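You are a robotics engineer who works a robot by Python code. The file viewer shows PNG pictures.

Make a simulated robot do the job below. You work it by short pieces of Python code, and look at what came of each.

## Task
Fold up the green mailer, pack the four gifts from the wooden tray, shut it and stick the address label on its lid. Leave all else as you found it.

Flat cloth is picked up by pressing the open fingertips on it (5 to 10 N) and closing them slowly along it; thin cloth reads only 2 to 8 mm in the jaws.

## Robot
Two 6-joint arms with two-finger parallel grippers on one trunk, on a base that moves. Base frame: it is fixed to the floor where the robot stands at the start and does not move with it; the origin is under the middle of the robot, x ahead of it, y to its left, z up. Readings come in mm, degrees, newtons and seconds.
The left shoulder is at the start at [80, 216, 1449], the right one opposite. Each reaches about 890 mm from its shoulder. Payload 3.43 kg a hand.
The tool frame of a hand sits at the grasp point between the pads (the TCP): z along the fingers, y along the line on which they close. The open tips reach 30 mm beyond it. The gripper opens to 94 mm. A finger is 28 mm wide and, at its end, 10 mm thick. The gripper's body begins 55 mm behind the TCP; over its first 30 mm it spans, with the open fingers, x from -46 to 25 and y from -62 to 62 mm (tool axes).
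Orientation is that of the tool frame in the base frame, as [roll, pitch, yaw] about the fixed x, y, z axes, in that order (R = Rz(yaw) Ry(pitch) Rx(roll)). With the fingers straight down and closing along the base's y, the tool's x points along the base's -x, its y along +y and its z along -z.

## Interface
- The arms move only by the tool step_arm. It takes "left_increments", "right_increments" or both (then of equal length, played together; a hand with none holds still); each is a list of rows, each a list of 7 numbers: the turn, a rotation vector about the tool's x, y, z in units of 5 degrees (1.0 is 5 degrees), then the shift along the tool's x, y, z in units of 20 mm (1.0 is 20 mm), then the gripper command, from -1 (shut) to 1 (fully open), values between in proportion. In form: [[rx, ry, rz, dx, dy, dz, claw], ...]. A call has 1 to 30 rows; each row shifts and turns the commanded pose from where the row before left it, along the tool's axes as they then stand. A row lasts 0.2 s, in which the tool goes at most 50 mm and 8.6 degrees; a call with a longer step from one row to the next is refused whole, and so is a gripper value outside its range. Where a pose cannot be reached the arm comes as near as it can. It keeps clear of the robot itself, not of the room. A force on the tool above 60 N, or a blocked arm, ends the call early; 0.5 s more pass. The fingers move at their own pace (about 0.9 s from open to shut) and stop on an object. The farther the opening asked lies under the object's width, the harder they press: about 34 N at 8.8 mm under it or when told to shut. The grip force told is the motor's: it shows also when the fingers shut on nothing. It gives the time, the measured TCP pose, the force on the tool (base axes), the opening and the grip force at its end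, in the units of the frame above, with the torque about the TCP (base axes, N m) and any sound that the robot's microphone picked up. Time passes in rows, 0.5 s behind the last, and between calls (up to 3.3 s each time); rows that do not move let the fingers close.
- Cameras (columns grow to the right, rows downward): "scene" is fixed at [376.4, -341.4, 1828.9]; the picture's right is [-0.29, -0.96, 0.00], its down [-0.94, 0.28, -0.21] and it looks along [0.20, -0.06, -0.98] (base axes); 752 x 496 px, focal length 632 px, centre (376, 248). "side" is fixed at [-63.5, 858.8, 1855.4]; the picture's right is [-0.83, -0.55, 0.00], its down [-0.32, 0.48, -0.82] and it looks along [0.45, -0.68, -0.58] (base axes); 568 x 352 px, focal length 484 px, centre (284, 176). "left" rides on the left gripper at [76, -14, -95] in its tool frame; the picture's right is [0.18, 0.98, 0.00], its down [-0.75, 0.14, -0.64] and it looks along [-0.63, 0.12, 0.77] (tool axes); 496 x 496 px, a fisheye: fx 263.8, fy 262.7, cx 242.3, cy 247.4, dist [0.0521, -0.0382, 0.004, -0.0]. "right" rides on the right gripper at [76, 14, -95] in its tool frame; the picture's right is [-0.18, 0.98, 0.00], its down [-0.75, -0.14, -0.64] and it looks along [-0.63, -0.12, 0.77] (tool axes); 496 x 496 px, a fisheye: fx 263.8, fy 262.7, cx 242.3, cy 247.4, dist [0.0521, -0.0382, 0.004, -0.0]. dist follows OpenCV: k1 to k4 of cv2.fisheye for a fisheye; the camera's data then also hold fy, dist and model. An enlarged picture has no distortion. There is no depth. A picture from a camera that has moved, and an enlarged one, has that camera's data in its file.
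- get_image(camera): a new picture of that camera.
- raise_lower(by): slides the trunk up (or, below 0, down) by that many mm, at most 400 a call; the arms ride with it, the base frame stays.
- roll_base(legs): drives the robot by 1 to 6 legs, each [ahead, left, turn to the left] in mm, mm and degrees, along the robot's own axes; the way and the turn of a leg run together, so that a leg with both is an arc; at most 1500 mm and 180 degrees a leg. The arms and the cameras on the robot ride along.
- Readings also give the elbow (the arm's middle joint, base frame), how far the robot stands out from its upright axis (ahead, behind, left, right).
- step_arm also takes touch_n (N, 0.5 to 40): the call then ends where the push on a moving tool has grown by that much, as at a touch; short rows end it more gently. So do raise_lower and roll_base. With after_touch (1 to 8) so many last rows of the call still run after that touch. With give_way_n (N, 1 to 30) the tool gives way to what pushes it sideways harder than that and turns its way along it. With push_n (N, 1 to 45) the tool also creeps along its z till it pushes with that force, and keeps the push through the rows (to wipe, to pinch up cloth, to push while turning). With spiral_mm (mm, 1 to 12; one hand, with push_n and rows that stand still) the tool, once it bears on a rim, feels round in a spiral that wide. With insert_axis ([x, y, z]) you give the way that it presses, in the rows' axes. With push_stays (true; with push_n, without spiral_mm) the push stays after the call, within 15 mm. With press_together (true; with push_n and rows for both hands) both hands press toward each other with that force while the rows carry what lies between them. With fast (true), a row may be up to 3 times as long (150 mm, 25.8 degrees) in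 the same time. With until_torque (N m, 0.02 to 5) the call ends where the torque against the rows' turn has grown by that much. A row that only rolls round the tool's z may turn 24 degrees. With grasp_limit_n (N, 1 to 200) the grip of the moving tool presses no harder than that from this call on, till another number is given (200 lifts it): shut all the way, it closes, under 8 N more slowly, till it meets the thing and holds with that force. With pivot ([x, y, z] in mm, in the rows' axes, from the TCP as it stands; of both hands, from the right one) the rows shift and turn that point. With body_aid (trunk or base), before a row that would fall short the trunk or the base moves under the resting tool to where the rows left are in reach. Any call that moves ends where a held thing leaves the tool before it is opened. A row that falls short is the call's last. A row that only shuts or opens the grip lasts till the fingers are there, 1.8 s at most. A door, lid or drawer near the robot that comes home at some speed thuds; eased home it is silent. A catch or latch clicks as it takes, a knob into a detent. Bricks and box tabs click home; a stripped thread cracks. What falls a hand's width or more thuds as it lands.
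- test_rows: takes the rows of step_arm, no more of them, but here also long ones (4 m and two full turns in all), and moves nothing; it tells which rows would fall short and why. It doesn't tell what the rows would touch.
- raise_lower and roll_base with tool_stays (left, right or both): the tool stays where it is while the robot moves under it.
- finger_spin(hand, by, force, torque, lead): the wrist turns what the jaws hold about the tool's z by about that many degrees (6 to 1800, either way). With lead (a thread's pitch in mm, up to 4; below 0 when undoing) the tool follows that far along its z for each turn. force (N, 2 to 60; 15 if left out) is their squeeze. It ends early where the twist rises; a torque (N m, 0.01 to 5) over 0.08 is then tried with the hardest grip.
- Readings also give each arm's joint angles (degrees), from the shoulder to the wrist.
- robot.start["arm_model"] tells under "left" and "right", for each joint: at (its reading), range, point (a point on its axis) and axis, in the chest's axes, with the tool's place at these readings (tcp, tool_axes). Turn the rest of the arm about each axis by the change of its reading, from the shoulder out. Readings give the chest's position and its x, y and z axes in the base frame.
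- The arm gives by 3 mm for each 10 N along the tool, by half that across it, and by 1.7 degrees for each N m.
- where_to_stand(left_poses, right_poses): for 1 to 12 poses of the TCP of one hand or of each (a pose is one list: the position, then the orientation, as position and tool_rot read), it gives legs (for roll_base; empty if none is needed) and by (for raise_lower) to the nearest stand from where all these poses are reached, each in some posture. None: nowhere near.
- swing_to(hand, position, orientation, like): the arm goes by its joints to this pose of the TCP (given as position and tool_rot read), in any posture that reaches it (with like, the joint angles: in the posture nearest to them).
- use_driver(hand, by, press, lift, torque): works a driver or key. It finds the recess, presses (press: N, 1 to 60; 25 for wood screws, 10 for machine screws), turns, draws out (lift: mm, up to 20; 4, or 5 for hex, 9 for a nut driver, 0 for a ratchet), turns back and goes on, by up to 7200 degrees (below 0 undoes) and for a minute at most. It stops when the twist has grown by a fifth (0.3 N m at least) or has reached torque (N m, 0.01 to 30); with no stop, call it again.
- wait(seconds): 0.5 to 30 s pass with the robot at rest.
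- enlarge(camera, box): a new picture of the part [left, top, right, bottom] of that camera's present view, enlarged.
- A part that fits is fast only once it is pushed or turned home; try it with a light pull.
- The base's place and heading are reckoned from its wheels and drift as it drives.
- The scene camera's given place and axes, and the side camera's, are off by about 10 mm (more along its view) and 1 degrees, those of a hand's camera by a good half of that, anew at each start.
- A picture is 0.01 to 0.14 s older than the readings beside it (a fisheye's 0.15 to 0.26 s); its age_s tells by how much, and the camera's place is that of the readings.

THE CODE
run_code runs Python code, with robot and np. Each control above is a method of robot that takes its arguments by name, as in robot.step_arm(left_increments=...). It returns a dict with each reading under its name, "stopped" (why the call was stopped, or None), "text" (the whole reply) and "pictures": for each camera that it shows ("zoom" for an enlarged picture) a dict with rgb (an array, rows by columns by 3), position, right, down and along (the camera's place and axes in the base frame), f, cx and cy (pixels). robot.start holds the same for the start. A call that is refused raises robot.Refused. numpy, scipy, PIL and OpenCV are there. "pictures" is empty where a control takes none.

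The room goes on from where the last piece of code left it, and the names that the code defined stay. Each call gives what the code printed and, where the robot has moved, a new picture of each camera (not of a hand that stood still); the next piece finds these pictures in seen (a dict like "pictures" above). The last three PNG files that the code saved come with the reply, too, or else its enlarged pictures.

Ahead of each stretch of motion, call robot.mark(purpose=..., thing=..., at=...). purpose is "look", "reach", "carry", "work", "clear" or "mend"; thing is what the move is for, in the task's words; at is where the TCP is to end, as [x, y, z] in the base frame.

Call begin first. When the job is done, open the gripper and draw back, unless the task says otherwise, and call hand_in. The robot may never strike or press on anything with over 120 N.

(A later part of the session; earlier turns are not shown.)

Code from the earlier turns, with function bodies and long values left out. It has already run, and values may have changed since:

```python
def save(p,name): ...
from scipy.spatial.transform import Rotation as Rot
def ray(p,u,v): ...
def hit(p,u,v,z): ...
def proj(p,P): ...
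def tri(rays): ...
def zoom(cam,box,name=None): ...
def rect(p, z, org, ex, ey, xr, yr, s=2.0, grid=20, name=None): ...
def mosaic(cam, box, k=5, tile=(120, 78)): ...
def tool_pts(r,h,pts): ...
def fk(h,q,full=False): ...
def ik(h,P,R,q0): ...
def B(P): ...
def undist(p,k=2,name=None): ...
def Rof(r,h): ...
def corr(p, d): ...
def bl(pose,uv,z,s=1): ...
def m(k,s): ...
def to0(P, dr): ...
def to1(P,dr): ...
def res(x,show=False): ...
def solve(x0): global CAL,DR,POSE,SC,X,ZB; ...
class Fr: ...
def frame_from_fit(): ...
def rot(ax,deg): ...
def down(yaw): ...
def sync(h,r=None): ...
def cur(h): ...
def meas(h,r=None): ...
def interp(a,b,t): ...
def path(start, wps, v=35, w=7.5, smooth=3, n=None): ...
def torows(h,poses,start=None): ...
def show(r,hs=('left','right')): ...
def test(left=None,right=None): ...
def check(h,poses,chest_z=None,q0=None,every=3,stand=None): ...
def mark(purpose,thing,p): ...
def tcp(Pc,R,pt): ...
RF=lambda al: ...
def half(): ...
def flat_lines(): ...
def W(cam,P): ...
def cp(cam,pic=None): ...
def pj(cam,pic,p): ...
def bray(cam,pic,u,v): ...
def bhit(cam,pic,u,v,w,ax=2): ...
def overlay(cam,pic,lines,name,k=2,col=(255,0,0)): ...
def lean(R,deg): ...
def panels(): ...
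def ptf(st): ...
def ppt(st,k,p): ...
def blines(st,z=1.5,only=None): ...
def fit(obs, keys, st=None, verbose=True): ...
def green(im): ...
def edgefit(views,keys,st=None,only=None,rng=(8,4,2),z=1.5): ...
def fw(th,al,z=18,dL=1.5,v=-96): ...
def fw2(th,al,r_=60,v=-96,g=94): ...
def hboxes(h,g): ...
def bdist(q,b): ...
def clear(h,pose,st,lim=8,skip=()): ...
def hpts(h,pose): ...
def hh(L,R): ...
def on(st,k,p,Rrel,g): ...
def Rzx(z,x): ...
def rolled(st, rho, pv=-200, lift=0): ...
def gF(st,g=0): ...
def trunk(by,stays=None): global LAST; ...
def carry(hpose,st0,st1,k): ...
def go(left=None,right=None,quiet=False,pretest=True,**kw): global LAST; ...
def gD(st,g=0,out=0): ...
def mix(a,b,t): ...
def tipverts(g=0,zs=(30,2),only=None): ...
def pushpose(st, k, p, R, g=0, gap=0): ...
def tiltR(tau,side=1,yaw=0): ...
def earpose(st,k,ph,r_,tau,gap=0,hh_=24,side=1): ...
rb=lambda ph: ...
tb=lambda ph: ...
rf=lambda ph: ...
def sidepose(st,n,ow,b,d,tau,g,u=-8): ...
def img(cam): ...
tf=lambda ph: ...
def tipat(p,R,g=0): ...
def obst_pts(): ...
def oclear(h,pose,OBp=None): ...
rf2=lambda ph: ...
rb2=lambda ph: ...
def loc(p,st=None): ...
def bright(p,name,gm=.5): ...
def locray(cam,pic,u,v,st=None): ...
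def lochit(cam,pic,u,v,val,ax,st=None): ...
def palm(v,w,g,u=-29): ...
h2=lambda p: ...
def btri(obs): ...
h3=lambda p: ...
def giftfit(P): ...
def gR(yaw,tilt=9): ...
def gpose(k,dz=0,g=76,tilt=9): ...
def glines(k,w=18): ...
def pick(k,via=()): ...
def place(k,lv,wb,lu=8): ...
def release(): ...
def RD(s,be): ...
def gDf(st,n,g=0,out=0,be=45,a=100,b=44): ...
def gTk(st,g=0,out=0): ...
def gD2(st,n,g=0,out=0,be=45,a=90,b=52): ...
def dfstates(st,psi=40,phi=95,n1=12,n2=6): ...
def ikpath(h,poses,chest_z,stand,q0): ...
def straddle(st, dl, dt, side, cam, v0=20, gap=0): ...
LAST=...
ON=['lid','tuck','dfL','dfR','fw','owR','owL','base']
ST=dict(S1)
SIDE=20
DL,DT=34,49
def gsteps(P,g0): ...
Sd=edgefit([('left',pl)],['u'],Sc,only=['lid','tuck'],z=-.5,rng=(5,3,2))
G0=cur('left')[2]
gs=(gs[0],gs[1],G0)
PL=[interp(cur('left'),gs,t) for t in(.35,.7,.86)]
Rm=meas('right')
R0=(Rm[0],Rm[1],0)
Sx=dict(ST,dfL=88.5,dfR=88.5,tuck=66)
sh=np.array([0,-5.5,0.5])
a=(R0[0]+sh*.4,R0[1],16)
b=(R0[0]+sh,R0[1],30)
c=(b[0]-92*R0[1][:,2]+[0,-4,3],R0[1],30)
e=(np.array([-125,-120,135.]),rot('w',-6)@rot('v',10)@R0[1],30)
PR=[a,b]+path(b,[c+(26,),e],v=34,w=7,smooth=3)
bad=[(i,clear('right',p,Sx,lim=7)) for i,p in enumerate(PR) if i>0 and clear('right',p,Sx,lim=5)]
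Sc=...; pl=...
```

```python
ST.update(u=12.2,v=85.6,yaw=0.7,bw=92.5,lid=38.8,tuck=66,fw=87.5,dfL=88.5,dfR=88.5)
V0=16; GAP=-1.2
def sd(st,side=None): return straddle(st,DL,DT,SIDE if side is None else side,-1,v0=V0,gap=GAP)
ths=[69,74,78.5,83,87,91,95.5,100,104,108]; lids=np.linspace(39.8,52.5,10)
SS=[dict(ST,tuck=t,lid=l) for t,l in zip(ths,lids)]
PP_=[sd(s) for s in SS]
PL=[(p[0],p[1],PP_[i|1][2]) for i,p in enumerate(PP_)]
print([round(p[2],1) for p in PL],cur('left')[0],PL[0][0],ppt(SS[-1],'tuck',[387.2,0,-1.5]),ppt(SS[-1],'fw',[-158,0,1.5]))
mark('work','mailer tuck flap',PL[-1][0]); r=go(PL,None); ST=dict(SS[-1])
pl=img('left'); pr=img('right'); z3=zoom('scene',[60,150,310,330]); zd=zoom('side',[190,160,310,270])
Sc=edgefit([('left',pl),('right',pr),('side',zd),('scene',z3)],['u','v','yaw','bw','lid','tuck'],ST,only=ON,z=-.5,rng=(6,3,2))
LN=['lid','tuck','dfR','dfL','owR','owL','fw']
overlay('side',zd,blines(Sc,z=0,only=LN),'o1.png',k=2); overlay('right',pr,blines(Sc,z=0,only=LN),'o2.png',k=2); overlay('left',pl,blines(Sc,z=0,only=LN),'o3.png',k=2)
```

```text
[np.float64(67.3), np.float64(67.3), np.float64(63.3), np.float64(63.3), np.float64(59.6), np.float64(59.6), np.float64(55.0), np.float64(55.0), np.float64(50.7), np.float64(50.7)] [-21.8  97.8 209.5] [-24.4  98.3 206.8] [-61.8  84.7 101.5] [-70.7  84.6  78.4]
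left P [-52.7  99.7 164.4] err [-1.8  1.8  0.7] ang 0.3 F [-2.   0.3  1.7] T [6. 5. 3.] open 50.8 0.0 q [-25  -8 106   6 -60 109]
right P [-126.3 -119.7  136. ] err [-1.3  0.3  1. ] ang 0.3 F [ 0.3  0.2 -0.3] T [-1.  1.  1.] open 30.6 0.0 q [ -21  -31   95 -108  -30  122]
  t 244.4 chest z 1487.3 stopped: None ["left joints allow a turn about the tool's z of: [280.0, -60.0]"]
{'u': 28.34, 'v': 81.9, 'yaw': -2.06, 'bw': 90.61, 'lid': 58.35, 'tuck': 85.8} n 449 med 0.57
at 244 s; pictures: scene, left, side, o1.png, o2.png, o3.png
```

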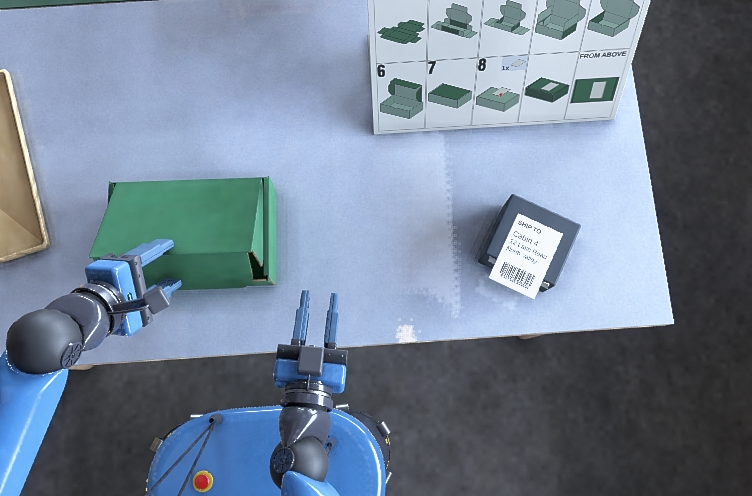

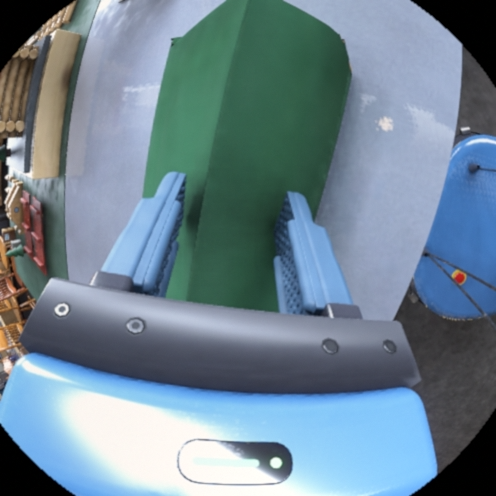

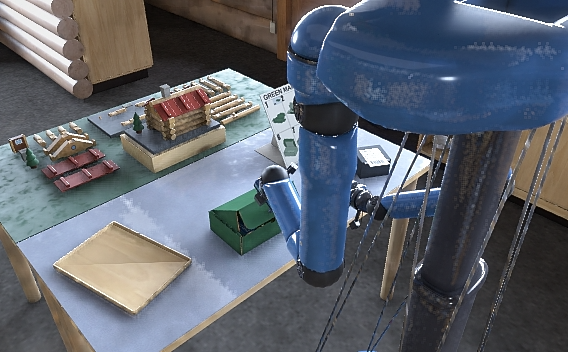

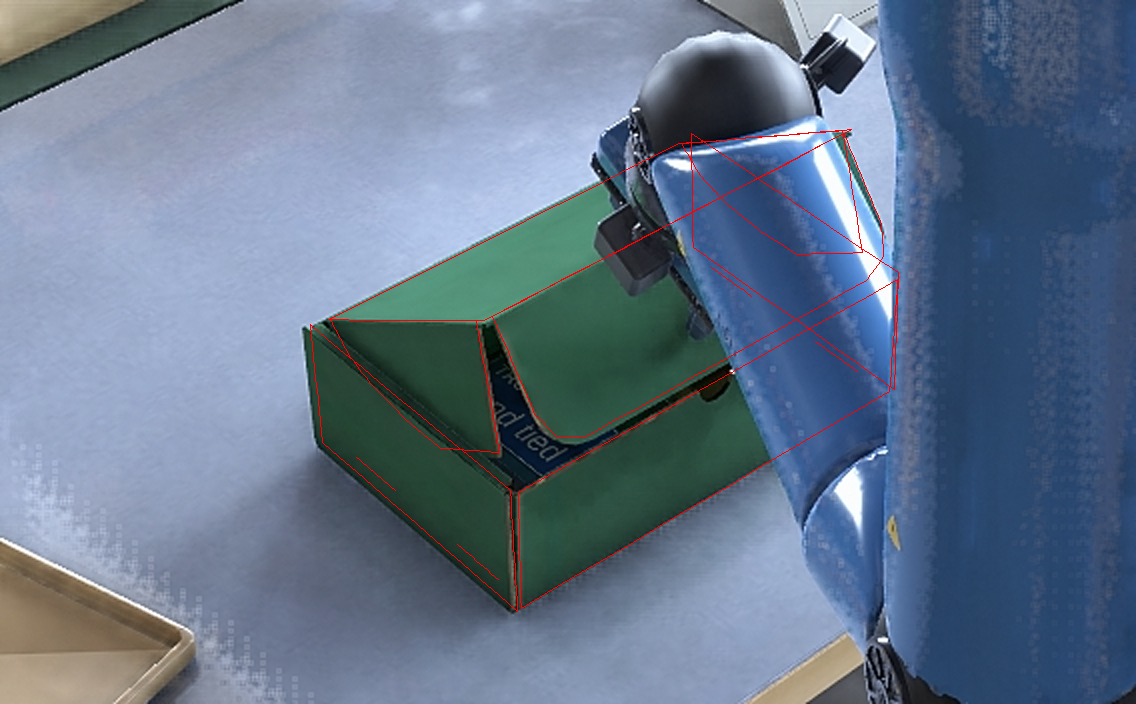

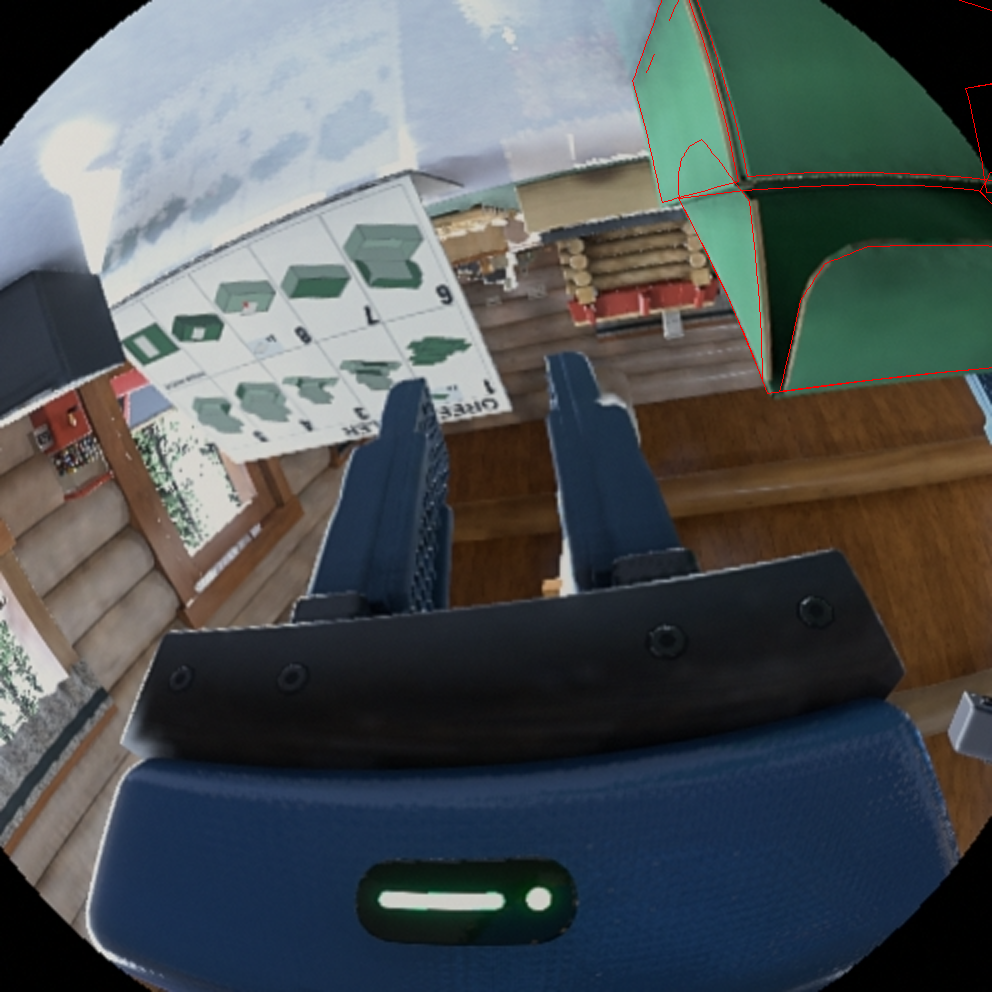

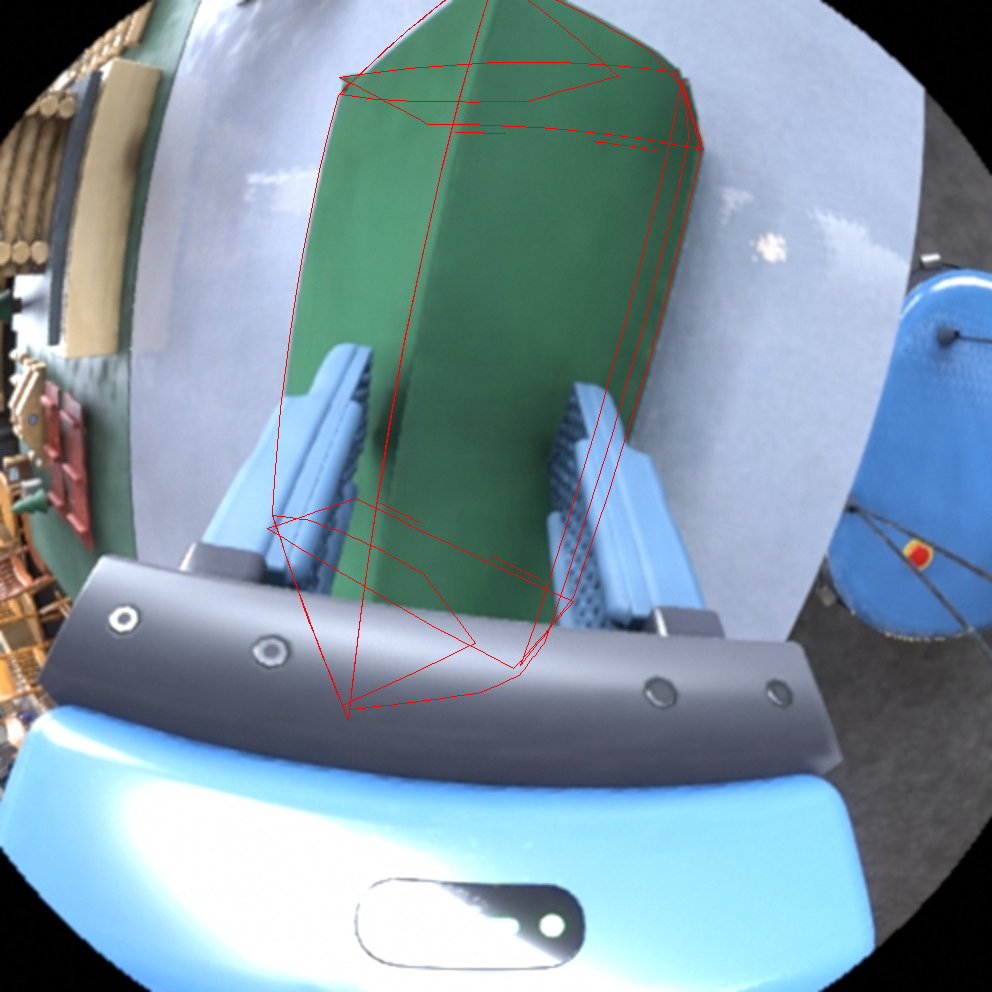

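```python
pl=img('left'); pr=img('right'); z3=zoom('scene',[60,150,310,330]); zd=zoom('side',[190,160,310,270])
Sc=edgefit([('left',pl),('right',pr),('side',zd),('scene',z3)],['u','v','yaw','bw','lid','tuck','fw'],Sc,only=ON,z=-1.2,rng=(4,2))
ST.update(Sc)
def inpanel(st,k,P):
    R,t=ptf(st)[k]; return (np.array(P)-t)@R
def tips(h,g=None):
    P,R=meas(h); g=LAST[h+'_opening'] if g is None else g
    T=[min([P+R@np.array([x,s*g/2,30]) for x in(-14,14)],key=lambda p:p[2]) for s in(1,-1)]
    return sorted(T,key=lambda p:-p[0])
A,Bt=tips('left'); print('A',inpanel(ST,'lid',A)-[316.1,0,-1.5],'B',inpanel(ST,'tuck',Bt)-[316.1,0,-1.5])
Rb=rot('w',ST['yaw'])@rot('u',30)@rot('v',4)@down(0)
pb=tipat(loc([82+14+1.0,14,56]),Rb,30); pb0=(pb[0]+rot('w',ST['yaw'])@[9,0,0]-14*Rb[:,2],Rb,30); pb1=(pb[0]+[22,0,0]-75*Rb[:,2],Rb,30)
cr=cur('right')
PR=path(cr,[(np.array([-30,-125,165.]),rot('u',3)@rot('v',-42)@down(0),30),(np.array([105,-60,170.]),rot('u',22)@rot('v',-8)@down(0),30),pb1,pb0+(26,),pb+(10,)],v=40,w=7.8,smooth=3)
print(len(PR),pb[0],[(i,clear('right',p,ST,lim=10)) for i,p in enumerate(PR) if clear('right',p,ST,lim=10)],min(hh(cur('left'),p) for p in PR))
check('right',PR,every=3); test(None,PR)
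```

```text
{'u': 29.22, 'v': 82.45, 'yaw': -2.07, 'bw': 91.09, 'lid': 58.88, 'tuck': 85.15, 'fw': 86.89} n 560 med 0.69
A [-15.5  18.9   0.6] B [44.8 17.1 -2.3]
19 [128.2  77.9  81.9] [(16, ['bw/f+ 8', 'bw/f- 7', 'bw/F- 9', 'lid/f+ 8', 'lid/f- 9', 'lid/F- 9']), (17, ['bw/f+ 4', 'bw/f- 3', 'bw/F- 5', 'lid/f+ 4', 'lid/f- 6', 'lid/F- 5']), (18, ['bw/f+ 2', 'bw/f- 2', 'bw/F+ 10', 'bw/F- 3', 'lid/f+ 3', 'lid/f- 6', 'lid/F+ 10', 'lid/F- 3'])] 46
0 [-118. -120.  137.] q [ -18.  -30.   96. -103.  -25.  115.] e 0 elbow [-576. -178.  356.] wrist [-313.  -94.  194.]
3 [ -65. -123.  154.] q [ -4. -24. 108.  -9. -30.  14.] e 0 elbow [-543. -139.  341.] wrist [-232. -118.  273.]
6 [   4. -109.  166.] q [  0.  -5. 104.   8. -65.  -0.] e 0 elbow [-429. -132.  323.] wrist [-110. -134.  335.]
9 [ 82. -69. 169.] q [  0.  18.  79.  19. -83.   1.] e 0 elbow [-286. -133.  354.] wrist [  34. -135.  357.]
12 [139.  13. 152.] q [ -5.  43.  32.  29. -75.  -2.] e 0 elbow [-158. -108.  449.] wrist [139. -83. 333.]
13 [147.  38. 138.] q [ -7.  52.  12.  32. -65.  -6.] e 10 elbow [-127.  -95.  493.] wrist [141. -63. 321.]
14 [146.  55. 120.] q [ -9.  50.  12.  33. -62.  -5.] e 21 elbow [-133.  -87.  485.] wrist [130. -47. 308.]
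15 [140.  66. 103.] q [-10.  49.  12.  34. -59.  -5.] e 25 elbow [-139.  -81.  477.] wrist [118. -37. 293.]
16 [134.  73.  90.] q [-11.  48.  12.  34. -57.  -5.] e 28 elbow [-144.  -77.  472.] wrist [109. -30. 282.]
17 [130.  77.  84.] q [-11.  47.  13.  34. -57.  -5.] e 29 elbow [-146.  -76.  469.] wrist [105. -26. 277.]
18 [128.  78.  82.] q [-11.  47.  12.  34. -56.  -5.] e 29 elbow [-147.  -75.  468.] wrist [103. -25. 275.]
19 rows; right hand would fall short: row 14, 15, 16, 17 (row 14: the arm is stretched; short by 11.0 mm and 1.0 degrees; the last pose is in reach with the trunk moved by -200.0 mm; with body_aid the robot looks for a place from which the rows are in reach)
at 244 s; pictures: scene, side, 473_zoom.png, 474_zoom.png
```

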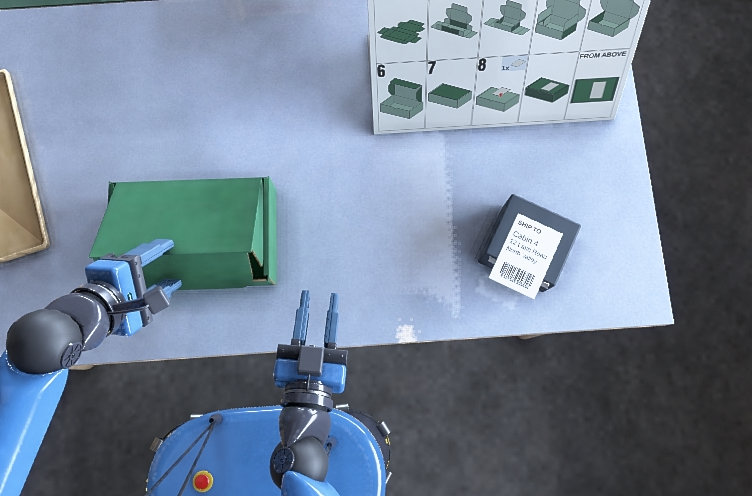

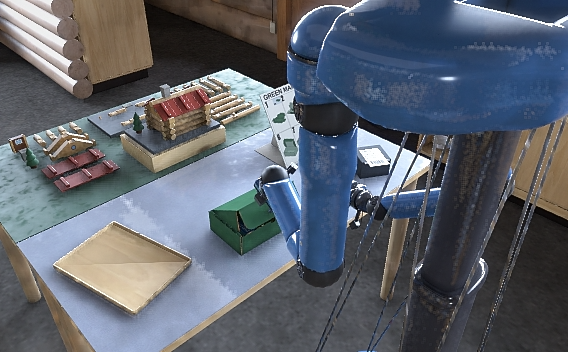

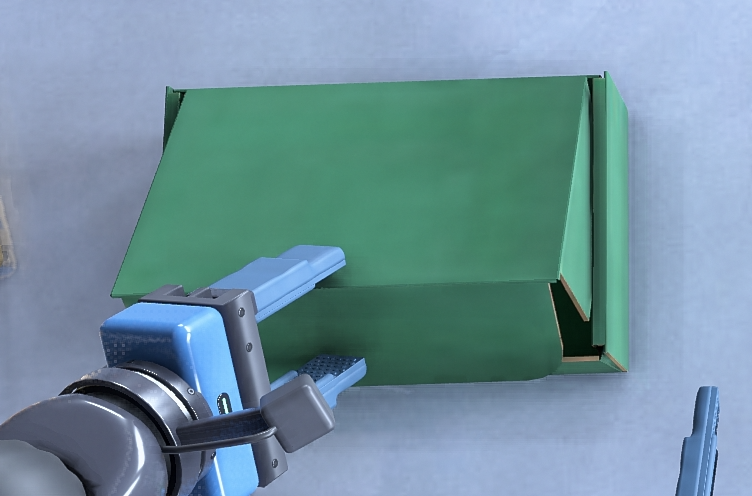

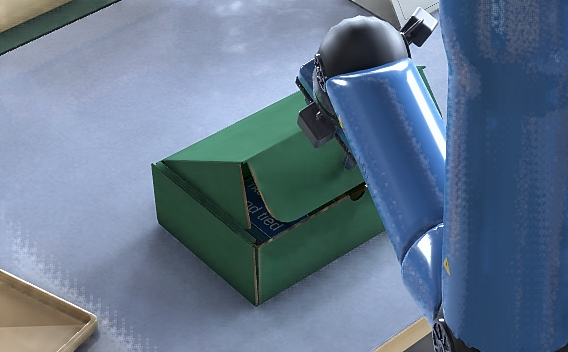

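```python
mark('reach','mailer back wall',pb[0])
r=trunk(-90,'both')
cr=cur('right')
PR=path(cr,[(np.array([-30,-125,165.]),rot('u',3)@rot('v',-42)@down(0),30),(np.array([105,-60,170.]),rot('u',22)@rot('v',-8)@down(0),30),pb1,pb0],v=38,w=7.8,smooth=3)
check('right',PR+[pb],every=3); test(None,PR+[pb])
```

```text
left P [-51.4 100.  164.4] err [0. 0. 0.] ang 0.0 F [-1.5  0.3  1.9] T [4. 9. 4.] open 51.2 0.2 q [-26  -6 120   5 -76 111]
right P [-126.1 -119.5  135.9] err [0. 0. 0.] ang 0.0 F [ 1.5 -0.1  0.4] T [-4.  0.  1.] open 30.6 0.1 q [-21 -37 115 -83 -29  93]
  t 246.3 chest z 1398.7 stopped: None []
0 [-119. -120.  138.] q [-18. -36. 116. -73. -26.  82.] e 0 elbow [-606. -187.  284.] wrist [-314.  -93.  195.]
3 [ -67. -123.  154.] q [ -4. -25. 125.  -7. -45.  11.] e 0 elbow [-553. -139.  256.] wrist [-235. -117.  271.]
6 [  -0. -111.  166.] q [  0.  -4. 119.   7. -80.   2.] e 0 elbow [-421. -131.  235.] wrist [-117. -134.  333.]
9 [ 77. -74. 169.] q [  1.  18.  95.  18. -97.   6.] e 0 elbow [-283. -132.  266.] wrist [  24. -136.  357.]
12 [135.   0. 156.] q [ -4.  36.  63.  27. -95.   8.] e 0 elbow [-189. -114.  328.] wrist [130. -92. 339.]
15 [141.  65. 104.] q [ -9.  45.  35.  31. -80.   5.] e 0 elbow [-151.  -86.  371.] wrist [152. -38. 281.]
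17 [128.  78.  82.] q [-11.  44.  33.  31. -77.   4.] e 0 elbow [-158.  -80.  364.] wrist [139. -25. 259.]
18 rows; every row is in reach
at 246 s; pictures: scene, side
```

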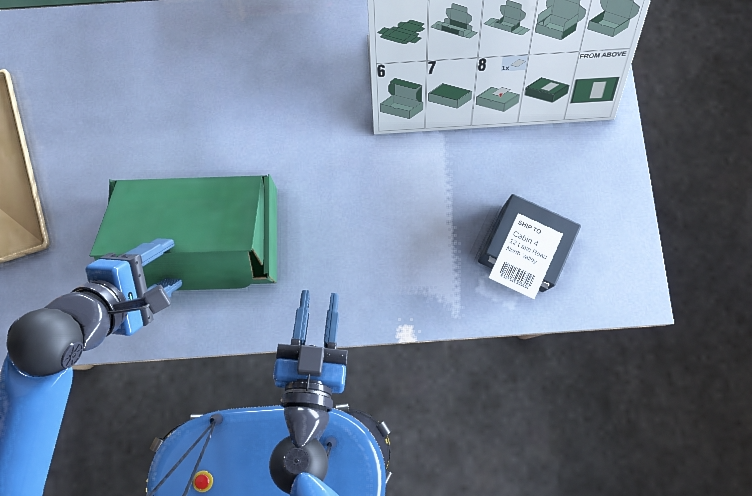

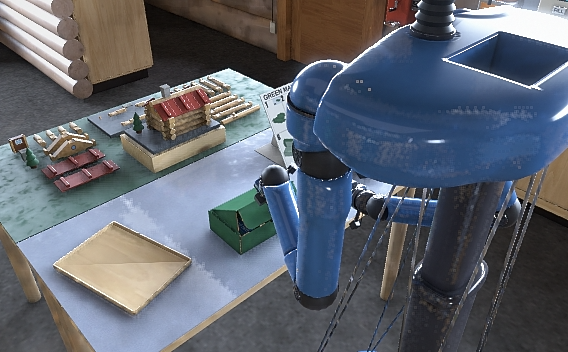

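```python
def refit(keys,st,z=-1.0,rng=(6,3,2),cams=('left','right','side','scene')):
    global pl,pr,z3,zd
    pl=img('left'); pr=img('right'); z3=zoom('scene',[60,140,310,330]); zd=zoom('side',[190,160,310,270])
    V={'left':pl,'right':pr,'side':zd,'scene':z3}
    return edgefit([(c,V[c]) for c in cams],keys,st,only=ON,z=z,rng=rng)
ST=refit(['u','v','yaw','bw','lid','tuck'],ST)
A,Bt=tips('left'); print('A',inpanel(ST,'lid',A)-[316.1,0,-1.5],'B',inpanel(ST,'tuck',Bt)-[316.1,0,-1.5])
Rb=rot('w',ST['yaw'])@rot('u',30)@rot('v',4)@down(0)
pb=tipat(loc([82+14+0.3,14,56]),Rb,30); pb0=(pb[0]+rot('w',ST['yaw'])@[5,0,0],Rb,30); pb1=(pb[0]+[22,0,0]-75*Rb[:,2],Rb,30)
PR=path(cr,[(np.array([-30,-125,165.]),rot('u',3)@rot('v',-42)@down(0),30),(np.array([108,-60,170.]),rot('u',22)@rot('v',-8)@down(0),30),pb1,(pb0[0]+[6,0,0]-22*Rb[:,2],Rb,30,28),pb0+(18,)],v=38,w=7.8,smooth=3)
bad=[(i,clear('right',p,ST,lim=5)) for i,p in enumerate(PR) if clear('right',p,ST,lim=5)]; print(len(PR),bad)
if not bad:
    r=go(None,PR)
    Sc=refit(['u','v','yaw','bw','lid','tuck'],ST)
    overlay('right',pr,blines(Sc,z=-1.5,only=['lid','bw','tuck']),'o2.png',k=2); overlay('scene',z3,blines(Sc,z=-1.5,only=['lid','bw','tuck']),'o1.png',k=1)
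```

```text
{'u': 29.12, 'v': 81.36, 'yaw': -2.17, 'bw': 88.43, 'lid': 61.69, 'tuck': 80.79} n 497 med 0.54
A [-13.6  20.3   1.2] B [46.2 18.4 -0.9]
18 [(16, ['bw/f+ 5', 'lid/f+ 5']), (17, ['bw/f+ 3', 'bw/f- 4', 'bw/F- 4', 'lid/f+ 3', 'lid/F- 4'])]
at 246 s; pictures: 482_zoom.png, 483_zoom.png
```

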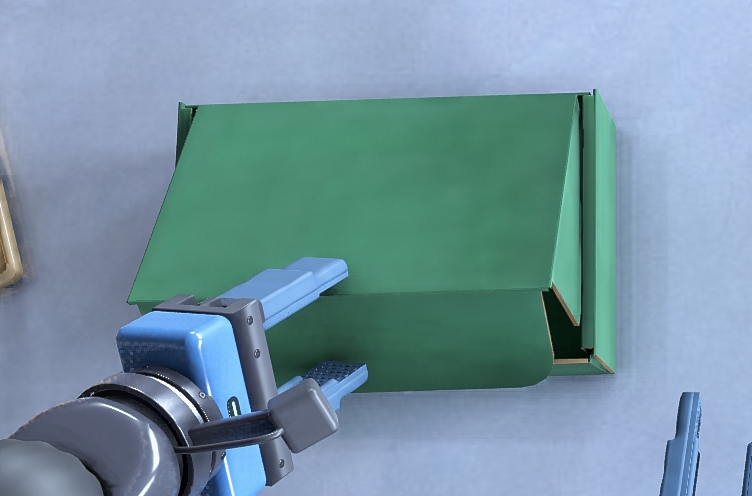

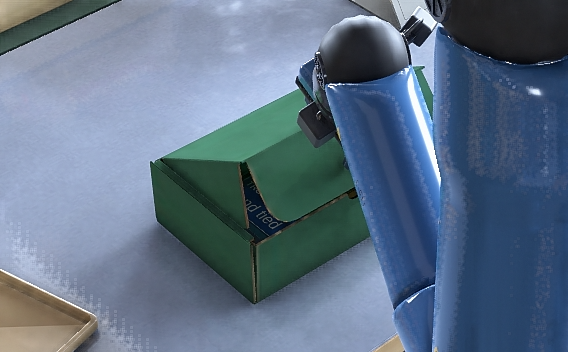

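```python
r=go(None,PR)
Sc=refit(['u','v','yaw','bw','lid','tuck'],ST)
overlay('right',pr,blines(Sc,z=-1.5,only=['lid','bw','tuck']),'o2.png',k=2); overlay('scene',z3,blines(Sc,z=-1.5,only=['lid','bw','tuck']),'o1.png',k=1)
P,R=meas('right'); print([inpanel(Sc,'bw',P+R@np.array([14,y,z])).round(1) for y in(-20,20) for z in(30,10)])
```

```text
left P [-52.1  99.  164.6] err [-0.7 -1.1  0.2] ang 0.0 F [-0.7  0.5  1.4] T [2. 6. 2.] open 51.2 0.5 q [-26  -6 120   5 -76 111]
right P [132.8  77.4  82.6] err [0.4 1.  0.7] ang 0.1 F [-0.4 -0.1 -0.4] T [ 3. -0.  2.] open 30.6 0.2 q [-11  45  31  31 -76   4]
  t 250.4 chest z 1398.7 stopped: None ["right joints allow a turn about the tool's z of: [160.0, -170.0]"]
{'u': 28.82, 'v': 82.39, 'yaw': -2.42, 'bw': 89.69, 'lid': 61.14, 'tuck': 81.42} n 352 med 0.65
[array([127.1,  -3.5,  -6.7]), array([144.4, -13.4,  -8.1]), array([147.2,  31.2,  -6.4]), array([164.4,  21.2,  -7.7])]
at 250 s; pictures: scene, right, side, o2.png, o1.png
```

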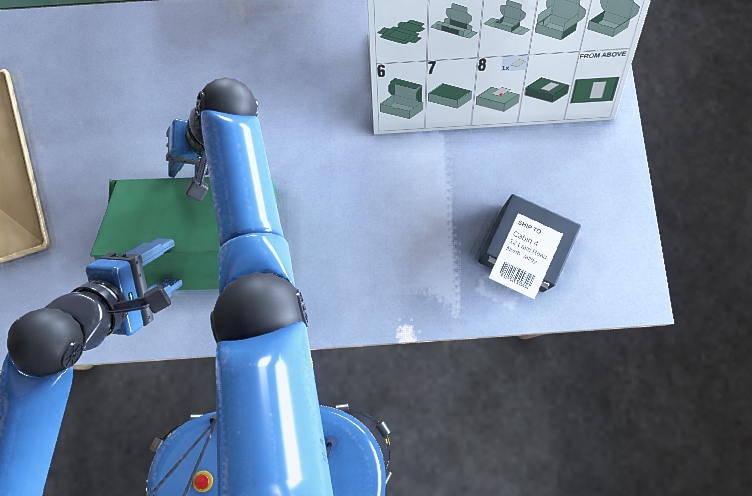

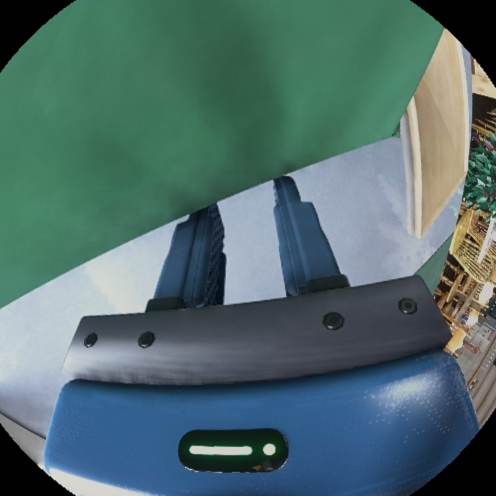

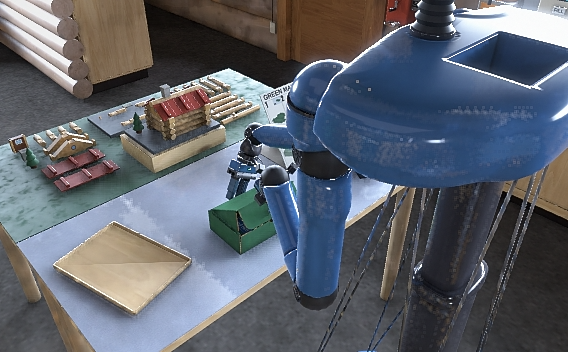

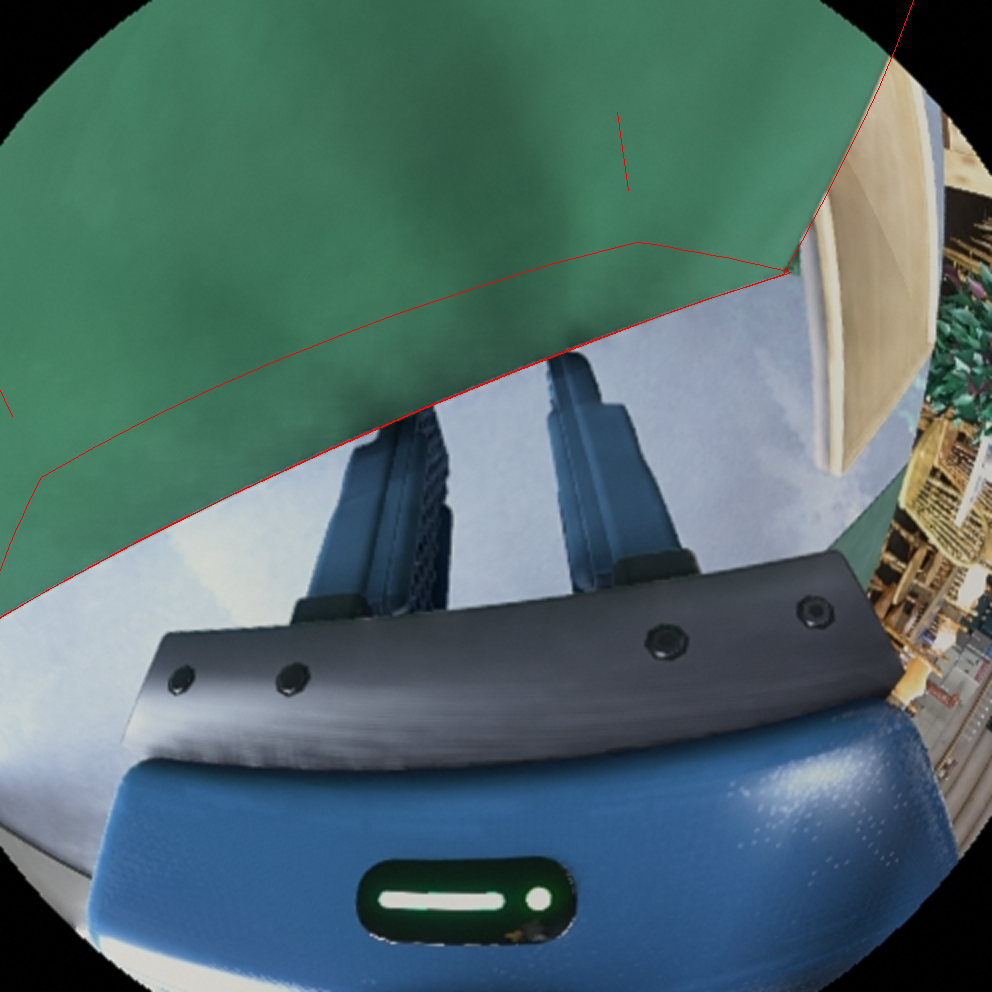

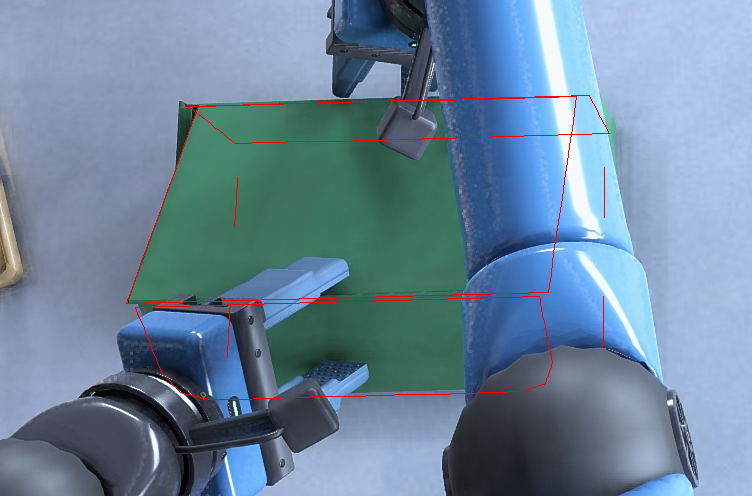

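```python
from scipy.optimize import brentq
ST.update(Sc); ST.update(u=28.9,v=82.0,yaw=-2.3,bw=89.4,lid=61.3,tuck=81.2)
def sdg(st,dt,g,side=SIDE,v0=18.5,gapB=-1.0):
    dl=brentq(lambda d: straddle(st,d,dt,side,-1,v0=v0,gap=gapB)[2]-g,2,90)
    p=straddle(st,dl,dt,side,-1,v0=v0,gap=gapB); return (p[0],p[1],g),dl
G1=cur('left')[2]; cl=cur('left'); cr=cur('right')
SS=[dict(ST,tuck=t,lid=l) for t,l in zip([82,85,90,95,100,105,109],[61.2,60.8,60.3,60,60,60,60])]
PL=[sdg(s,46.5,G1)[0] for s in SS]; print([round(sdg(s,46.5,G1)[1]) for s in SS],cl[0],PL[0][0],PL[-1][0],np.degrees(Rot.from_matrix(cl[1].T@PL[0][1]).magnitude()))
PL=[cl]+PL
fw_=rot('w',ST['yaw'])@[-1,0,0]
PR=[(cr[0]+fw_*4,cr[1],30),(cr[0]+fw_*6.3,cr[1],30)]
mark('work','mailer tuck flap',PL[-1][0]); r=go(PL,PR); ST=dict(SS[-1])
Sc=refit(['u','v','yaw','bw','lid','tuck'],ST)
LN=['lid','tuck','dfR','dfL','owR','owL','fw']
overlay('side',zd,blines(Sc,z=-1,only=LN),'o1.png',k=2); save(z3,'o2.png'); overlay('left',pl,blines(Sc,z=-1.5,only=['lid','tuck','fw']),'o3.png',k=2)
print(inpanel(Sc,'base',ppt(Sc,'tuck',[387.2,0,-1.5])),inpanel(Sc,'base',ppt(Sc,'fw',[-158,0,1.5])))
```

```text
[13, 15, 19, 23, 28, 34, 39] [-51.4 100.  164.4] [-54.4 101.  161. ] [-29.7 100.  154.8] 4.911530424410751
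left P [-30.  100.2 155.2] err [-0.3  0.2  0.4] ang 0.1 F [-3.7  0.1  1.7] T [ 1. 19.  4.] open 51.5 0.7 q [-22  -2 115   9 -77 105]
right P [127.   77.5  83.2] err [0.9 0.7 1.3] ang 0.3 F [ 2.  -0.1 -0.2] T [ 3. -6. -6.] open 30.6 0.0 q [-11  43  36  31 -78   5]
  t 252.4 chest z 1398.7 stopped: None ["left joints allow a turn about the tool's z of: [270.0, -60.0]", "right joints allow a turn about the tool's z of: [160.0, -170.0]"]
{'u': 33.6, 'v': 83.32, 'yaw': -2.97, 'bw': 94.02, 'lid': 56.1, 'tuck': 111.55} n 360 med 0.53
[-73.2   0.   85.3] [-83.8   0.   76.9]
at 252 s; pictures: scene, right, left, side, o1.png, o2.png, o3.png
```

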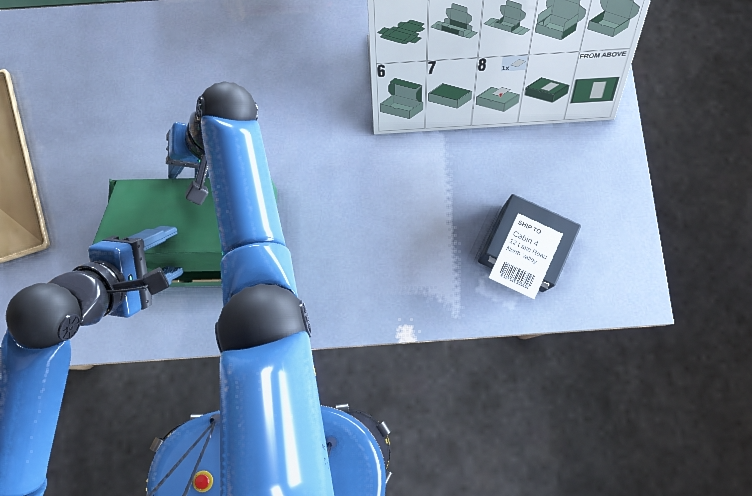

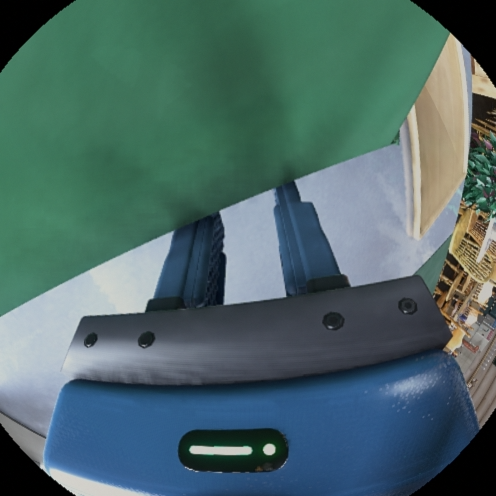

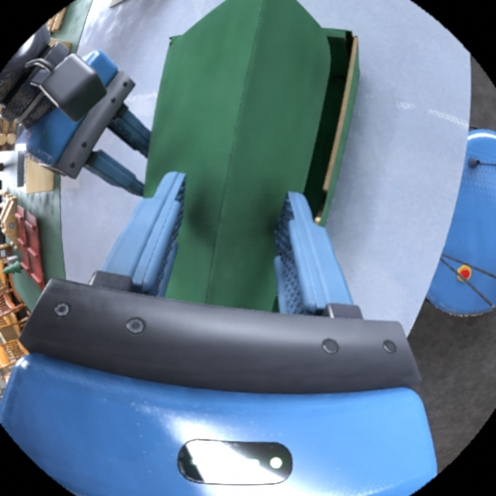

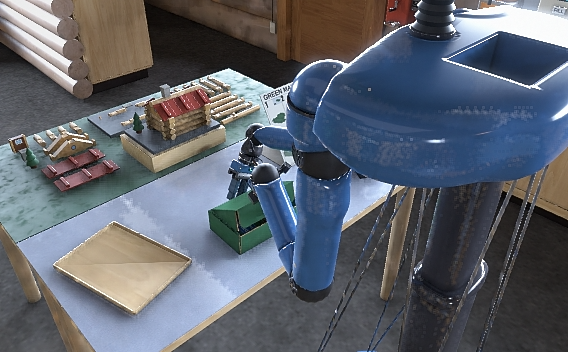

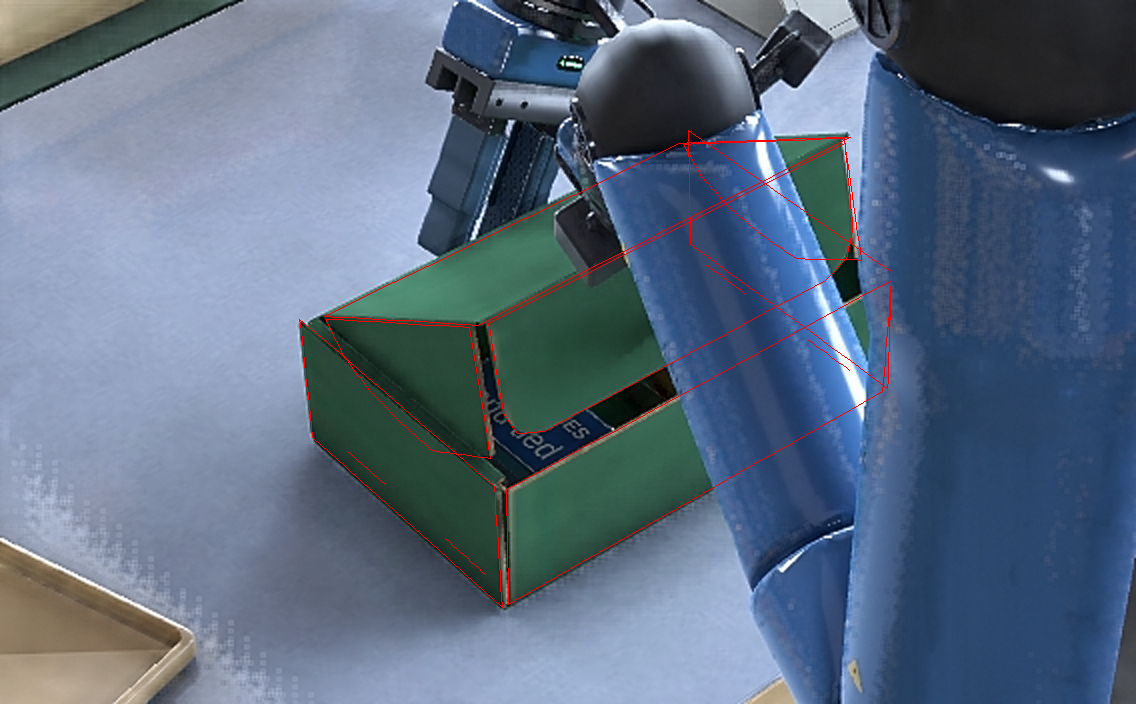

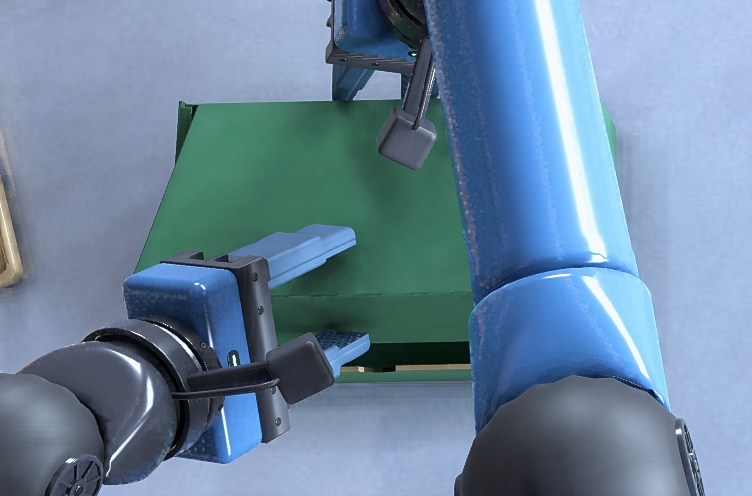

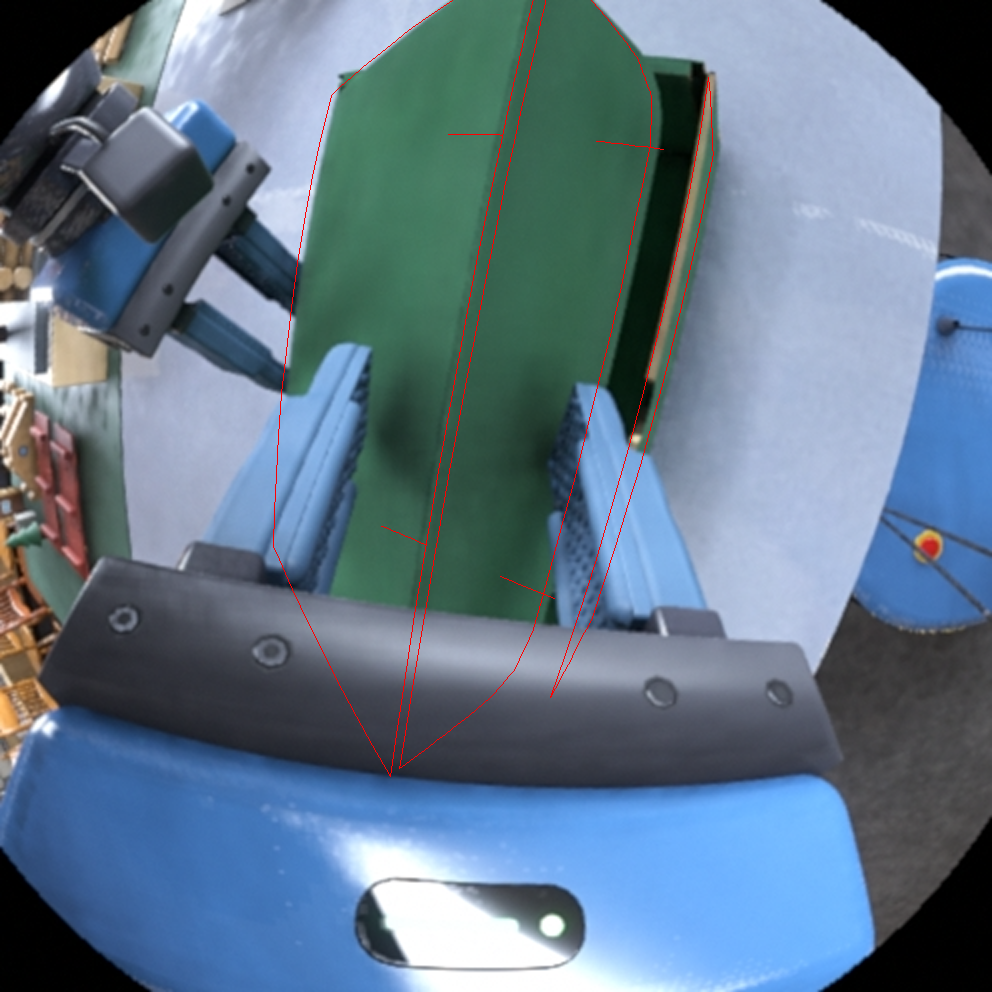

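```python
S0=dict(Sc,u=32.0,bw=92.5,lid=57.6,tuck=110.5); cl=cur('left')
PL=[carry(cl,S0,dict(S0,lid=57.6+d),'lid') for d in(2,5,7.2,8)]
mark('work','mailer lid',PL[-1][0]); r=go(PL,None); ST=dict(S0,lid=65.6)
Sc=refit(['u','v','yaw','bw','lid','tuck'],ST)
overlay('side',zd,blines(Sc,z=-1,only=LN),'o1.png',k=2); save(z3,'o2.png')
print(inpanel(Sc,'base',ppt(Sc,'tuck',[387.2,0,-1.5])),inpanel(Sc,'base',ppt(Sc,'fw',[-158,0,1.5])))
A,Bt=tips('left'); print('A',inpanel(Sc,'lid',A)-[316.1,0,-1.5],'B',inpanel(Sc,'tuck',Bt)-[316.1,0,-1.5],Bt)
```

```text
left P [-38.5  99.8 133.9] err [ 0.4 -0.7 -0.6] ang 0.3 F [-2.9  1.   2. ] T [3. 5. 2.] open 50.8 1.8 q [-24  -8 114   6 -63 104]
right P [127.   77.7  83.2] err [0.9 1.  1.3] ang 0.3 F [2.8 0.9 0. ] T [-4. -6. -4.] open 30.6 0.0 q [-11  43  36  31 -78   5]
  t 253.6 chest z 1398.7 stopped: None ["left joints allow a turn about the tool's z of: [270.0, -60.0]"]
{'u': 32.73, 'v': 82.58, 'yaw': -3.22, 'bw': 93.22, 'lid': 65.04, 'tuck': 113.65} n 394 med 0.77
[-69.2  -0.   64.2] [-83.8  -0.   76.9]
A [-40.4  16.6  -0.9] B [44.5 16.  -1.2] [-37.6 102.6  92.3]
at 254 s; pictures: scene, left, side, o1.png, o2.png
```

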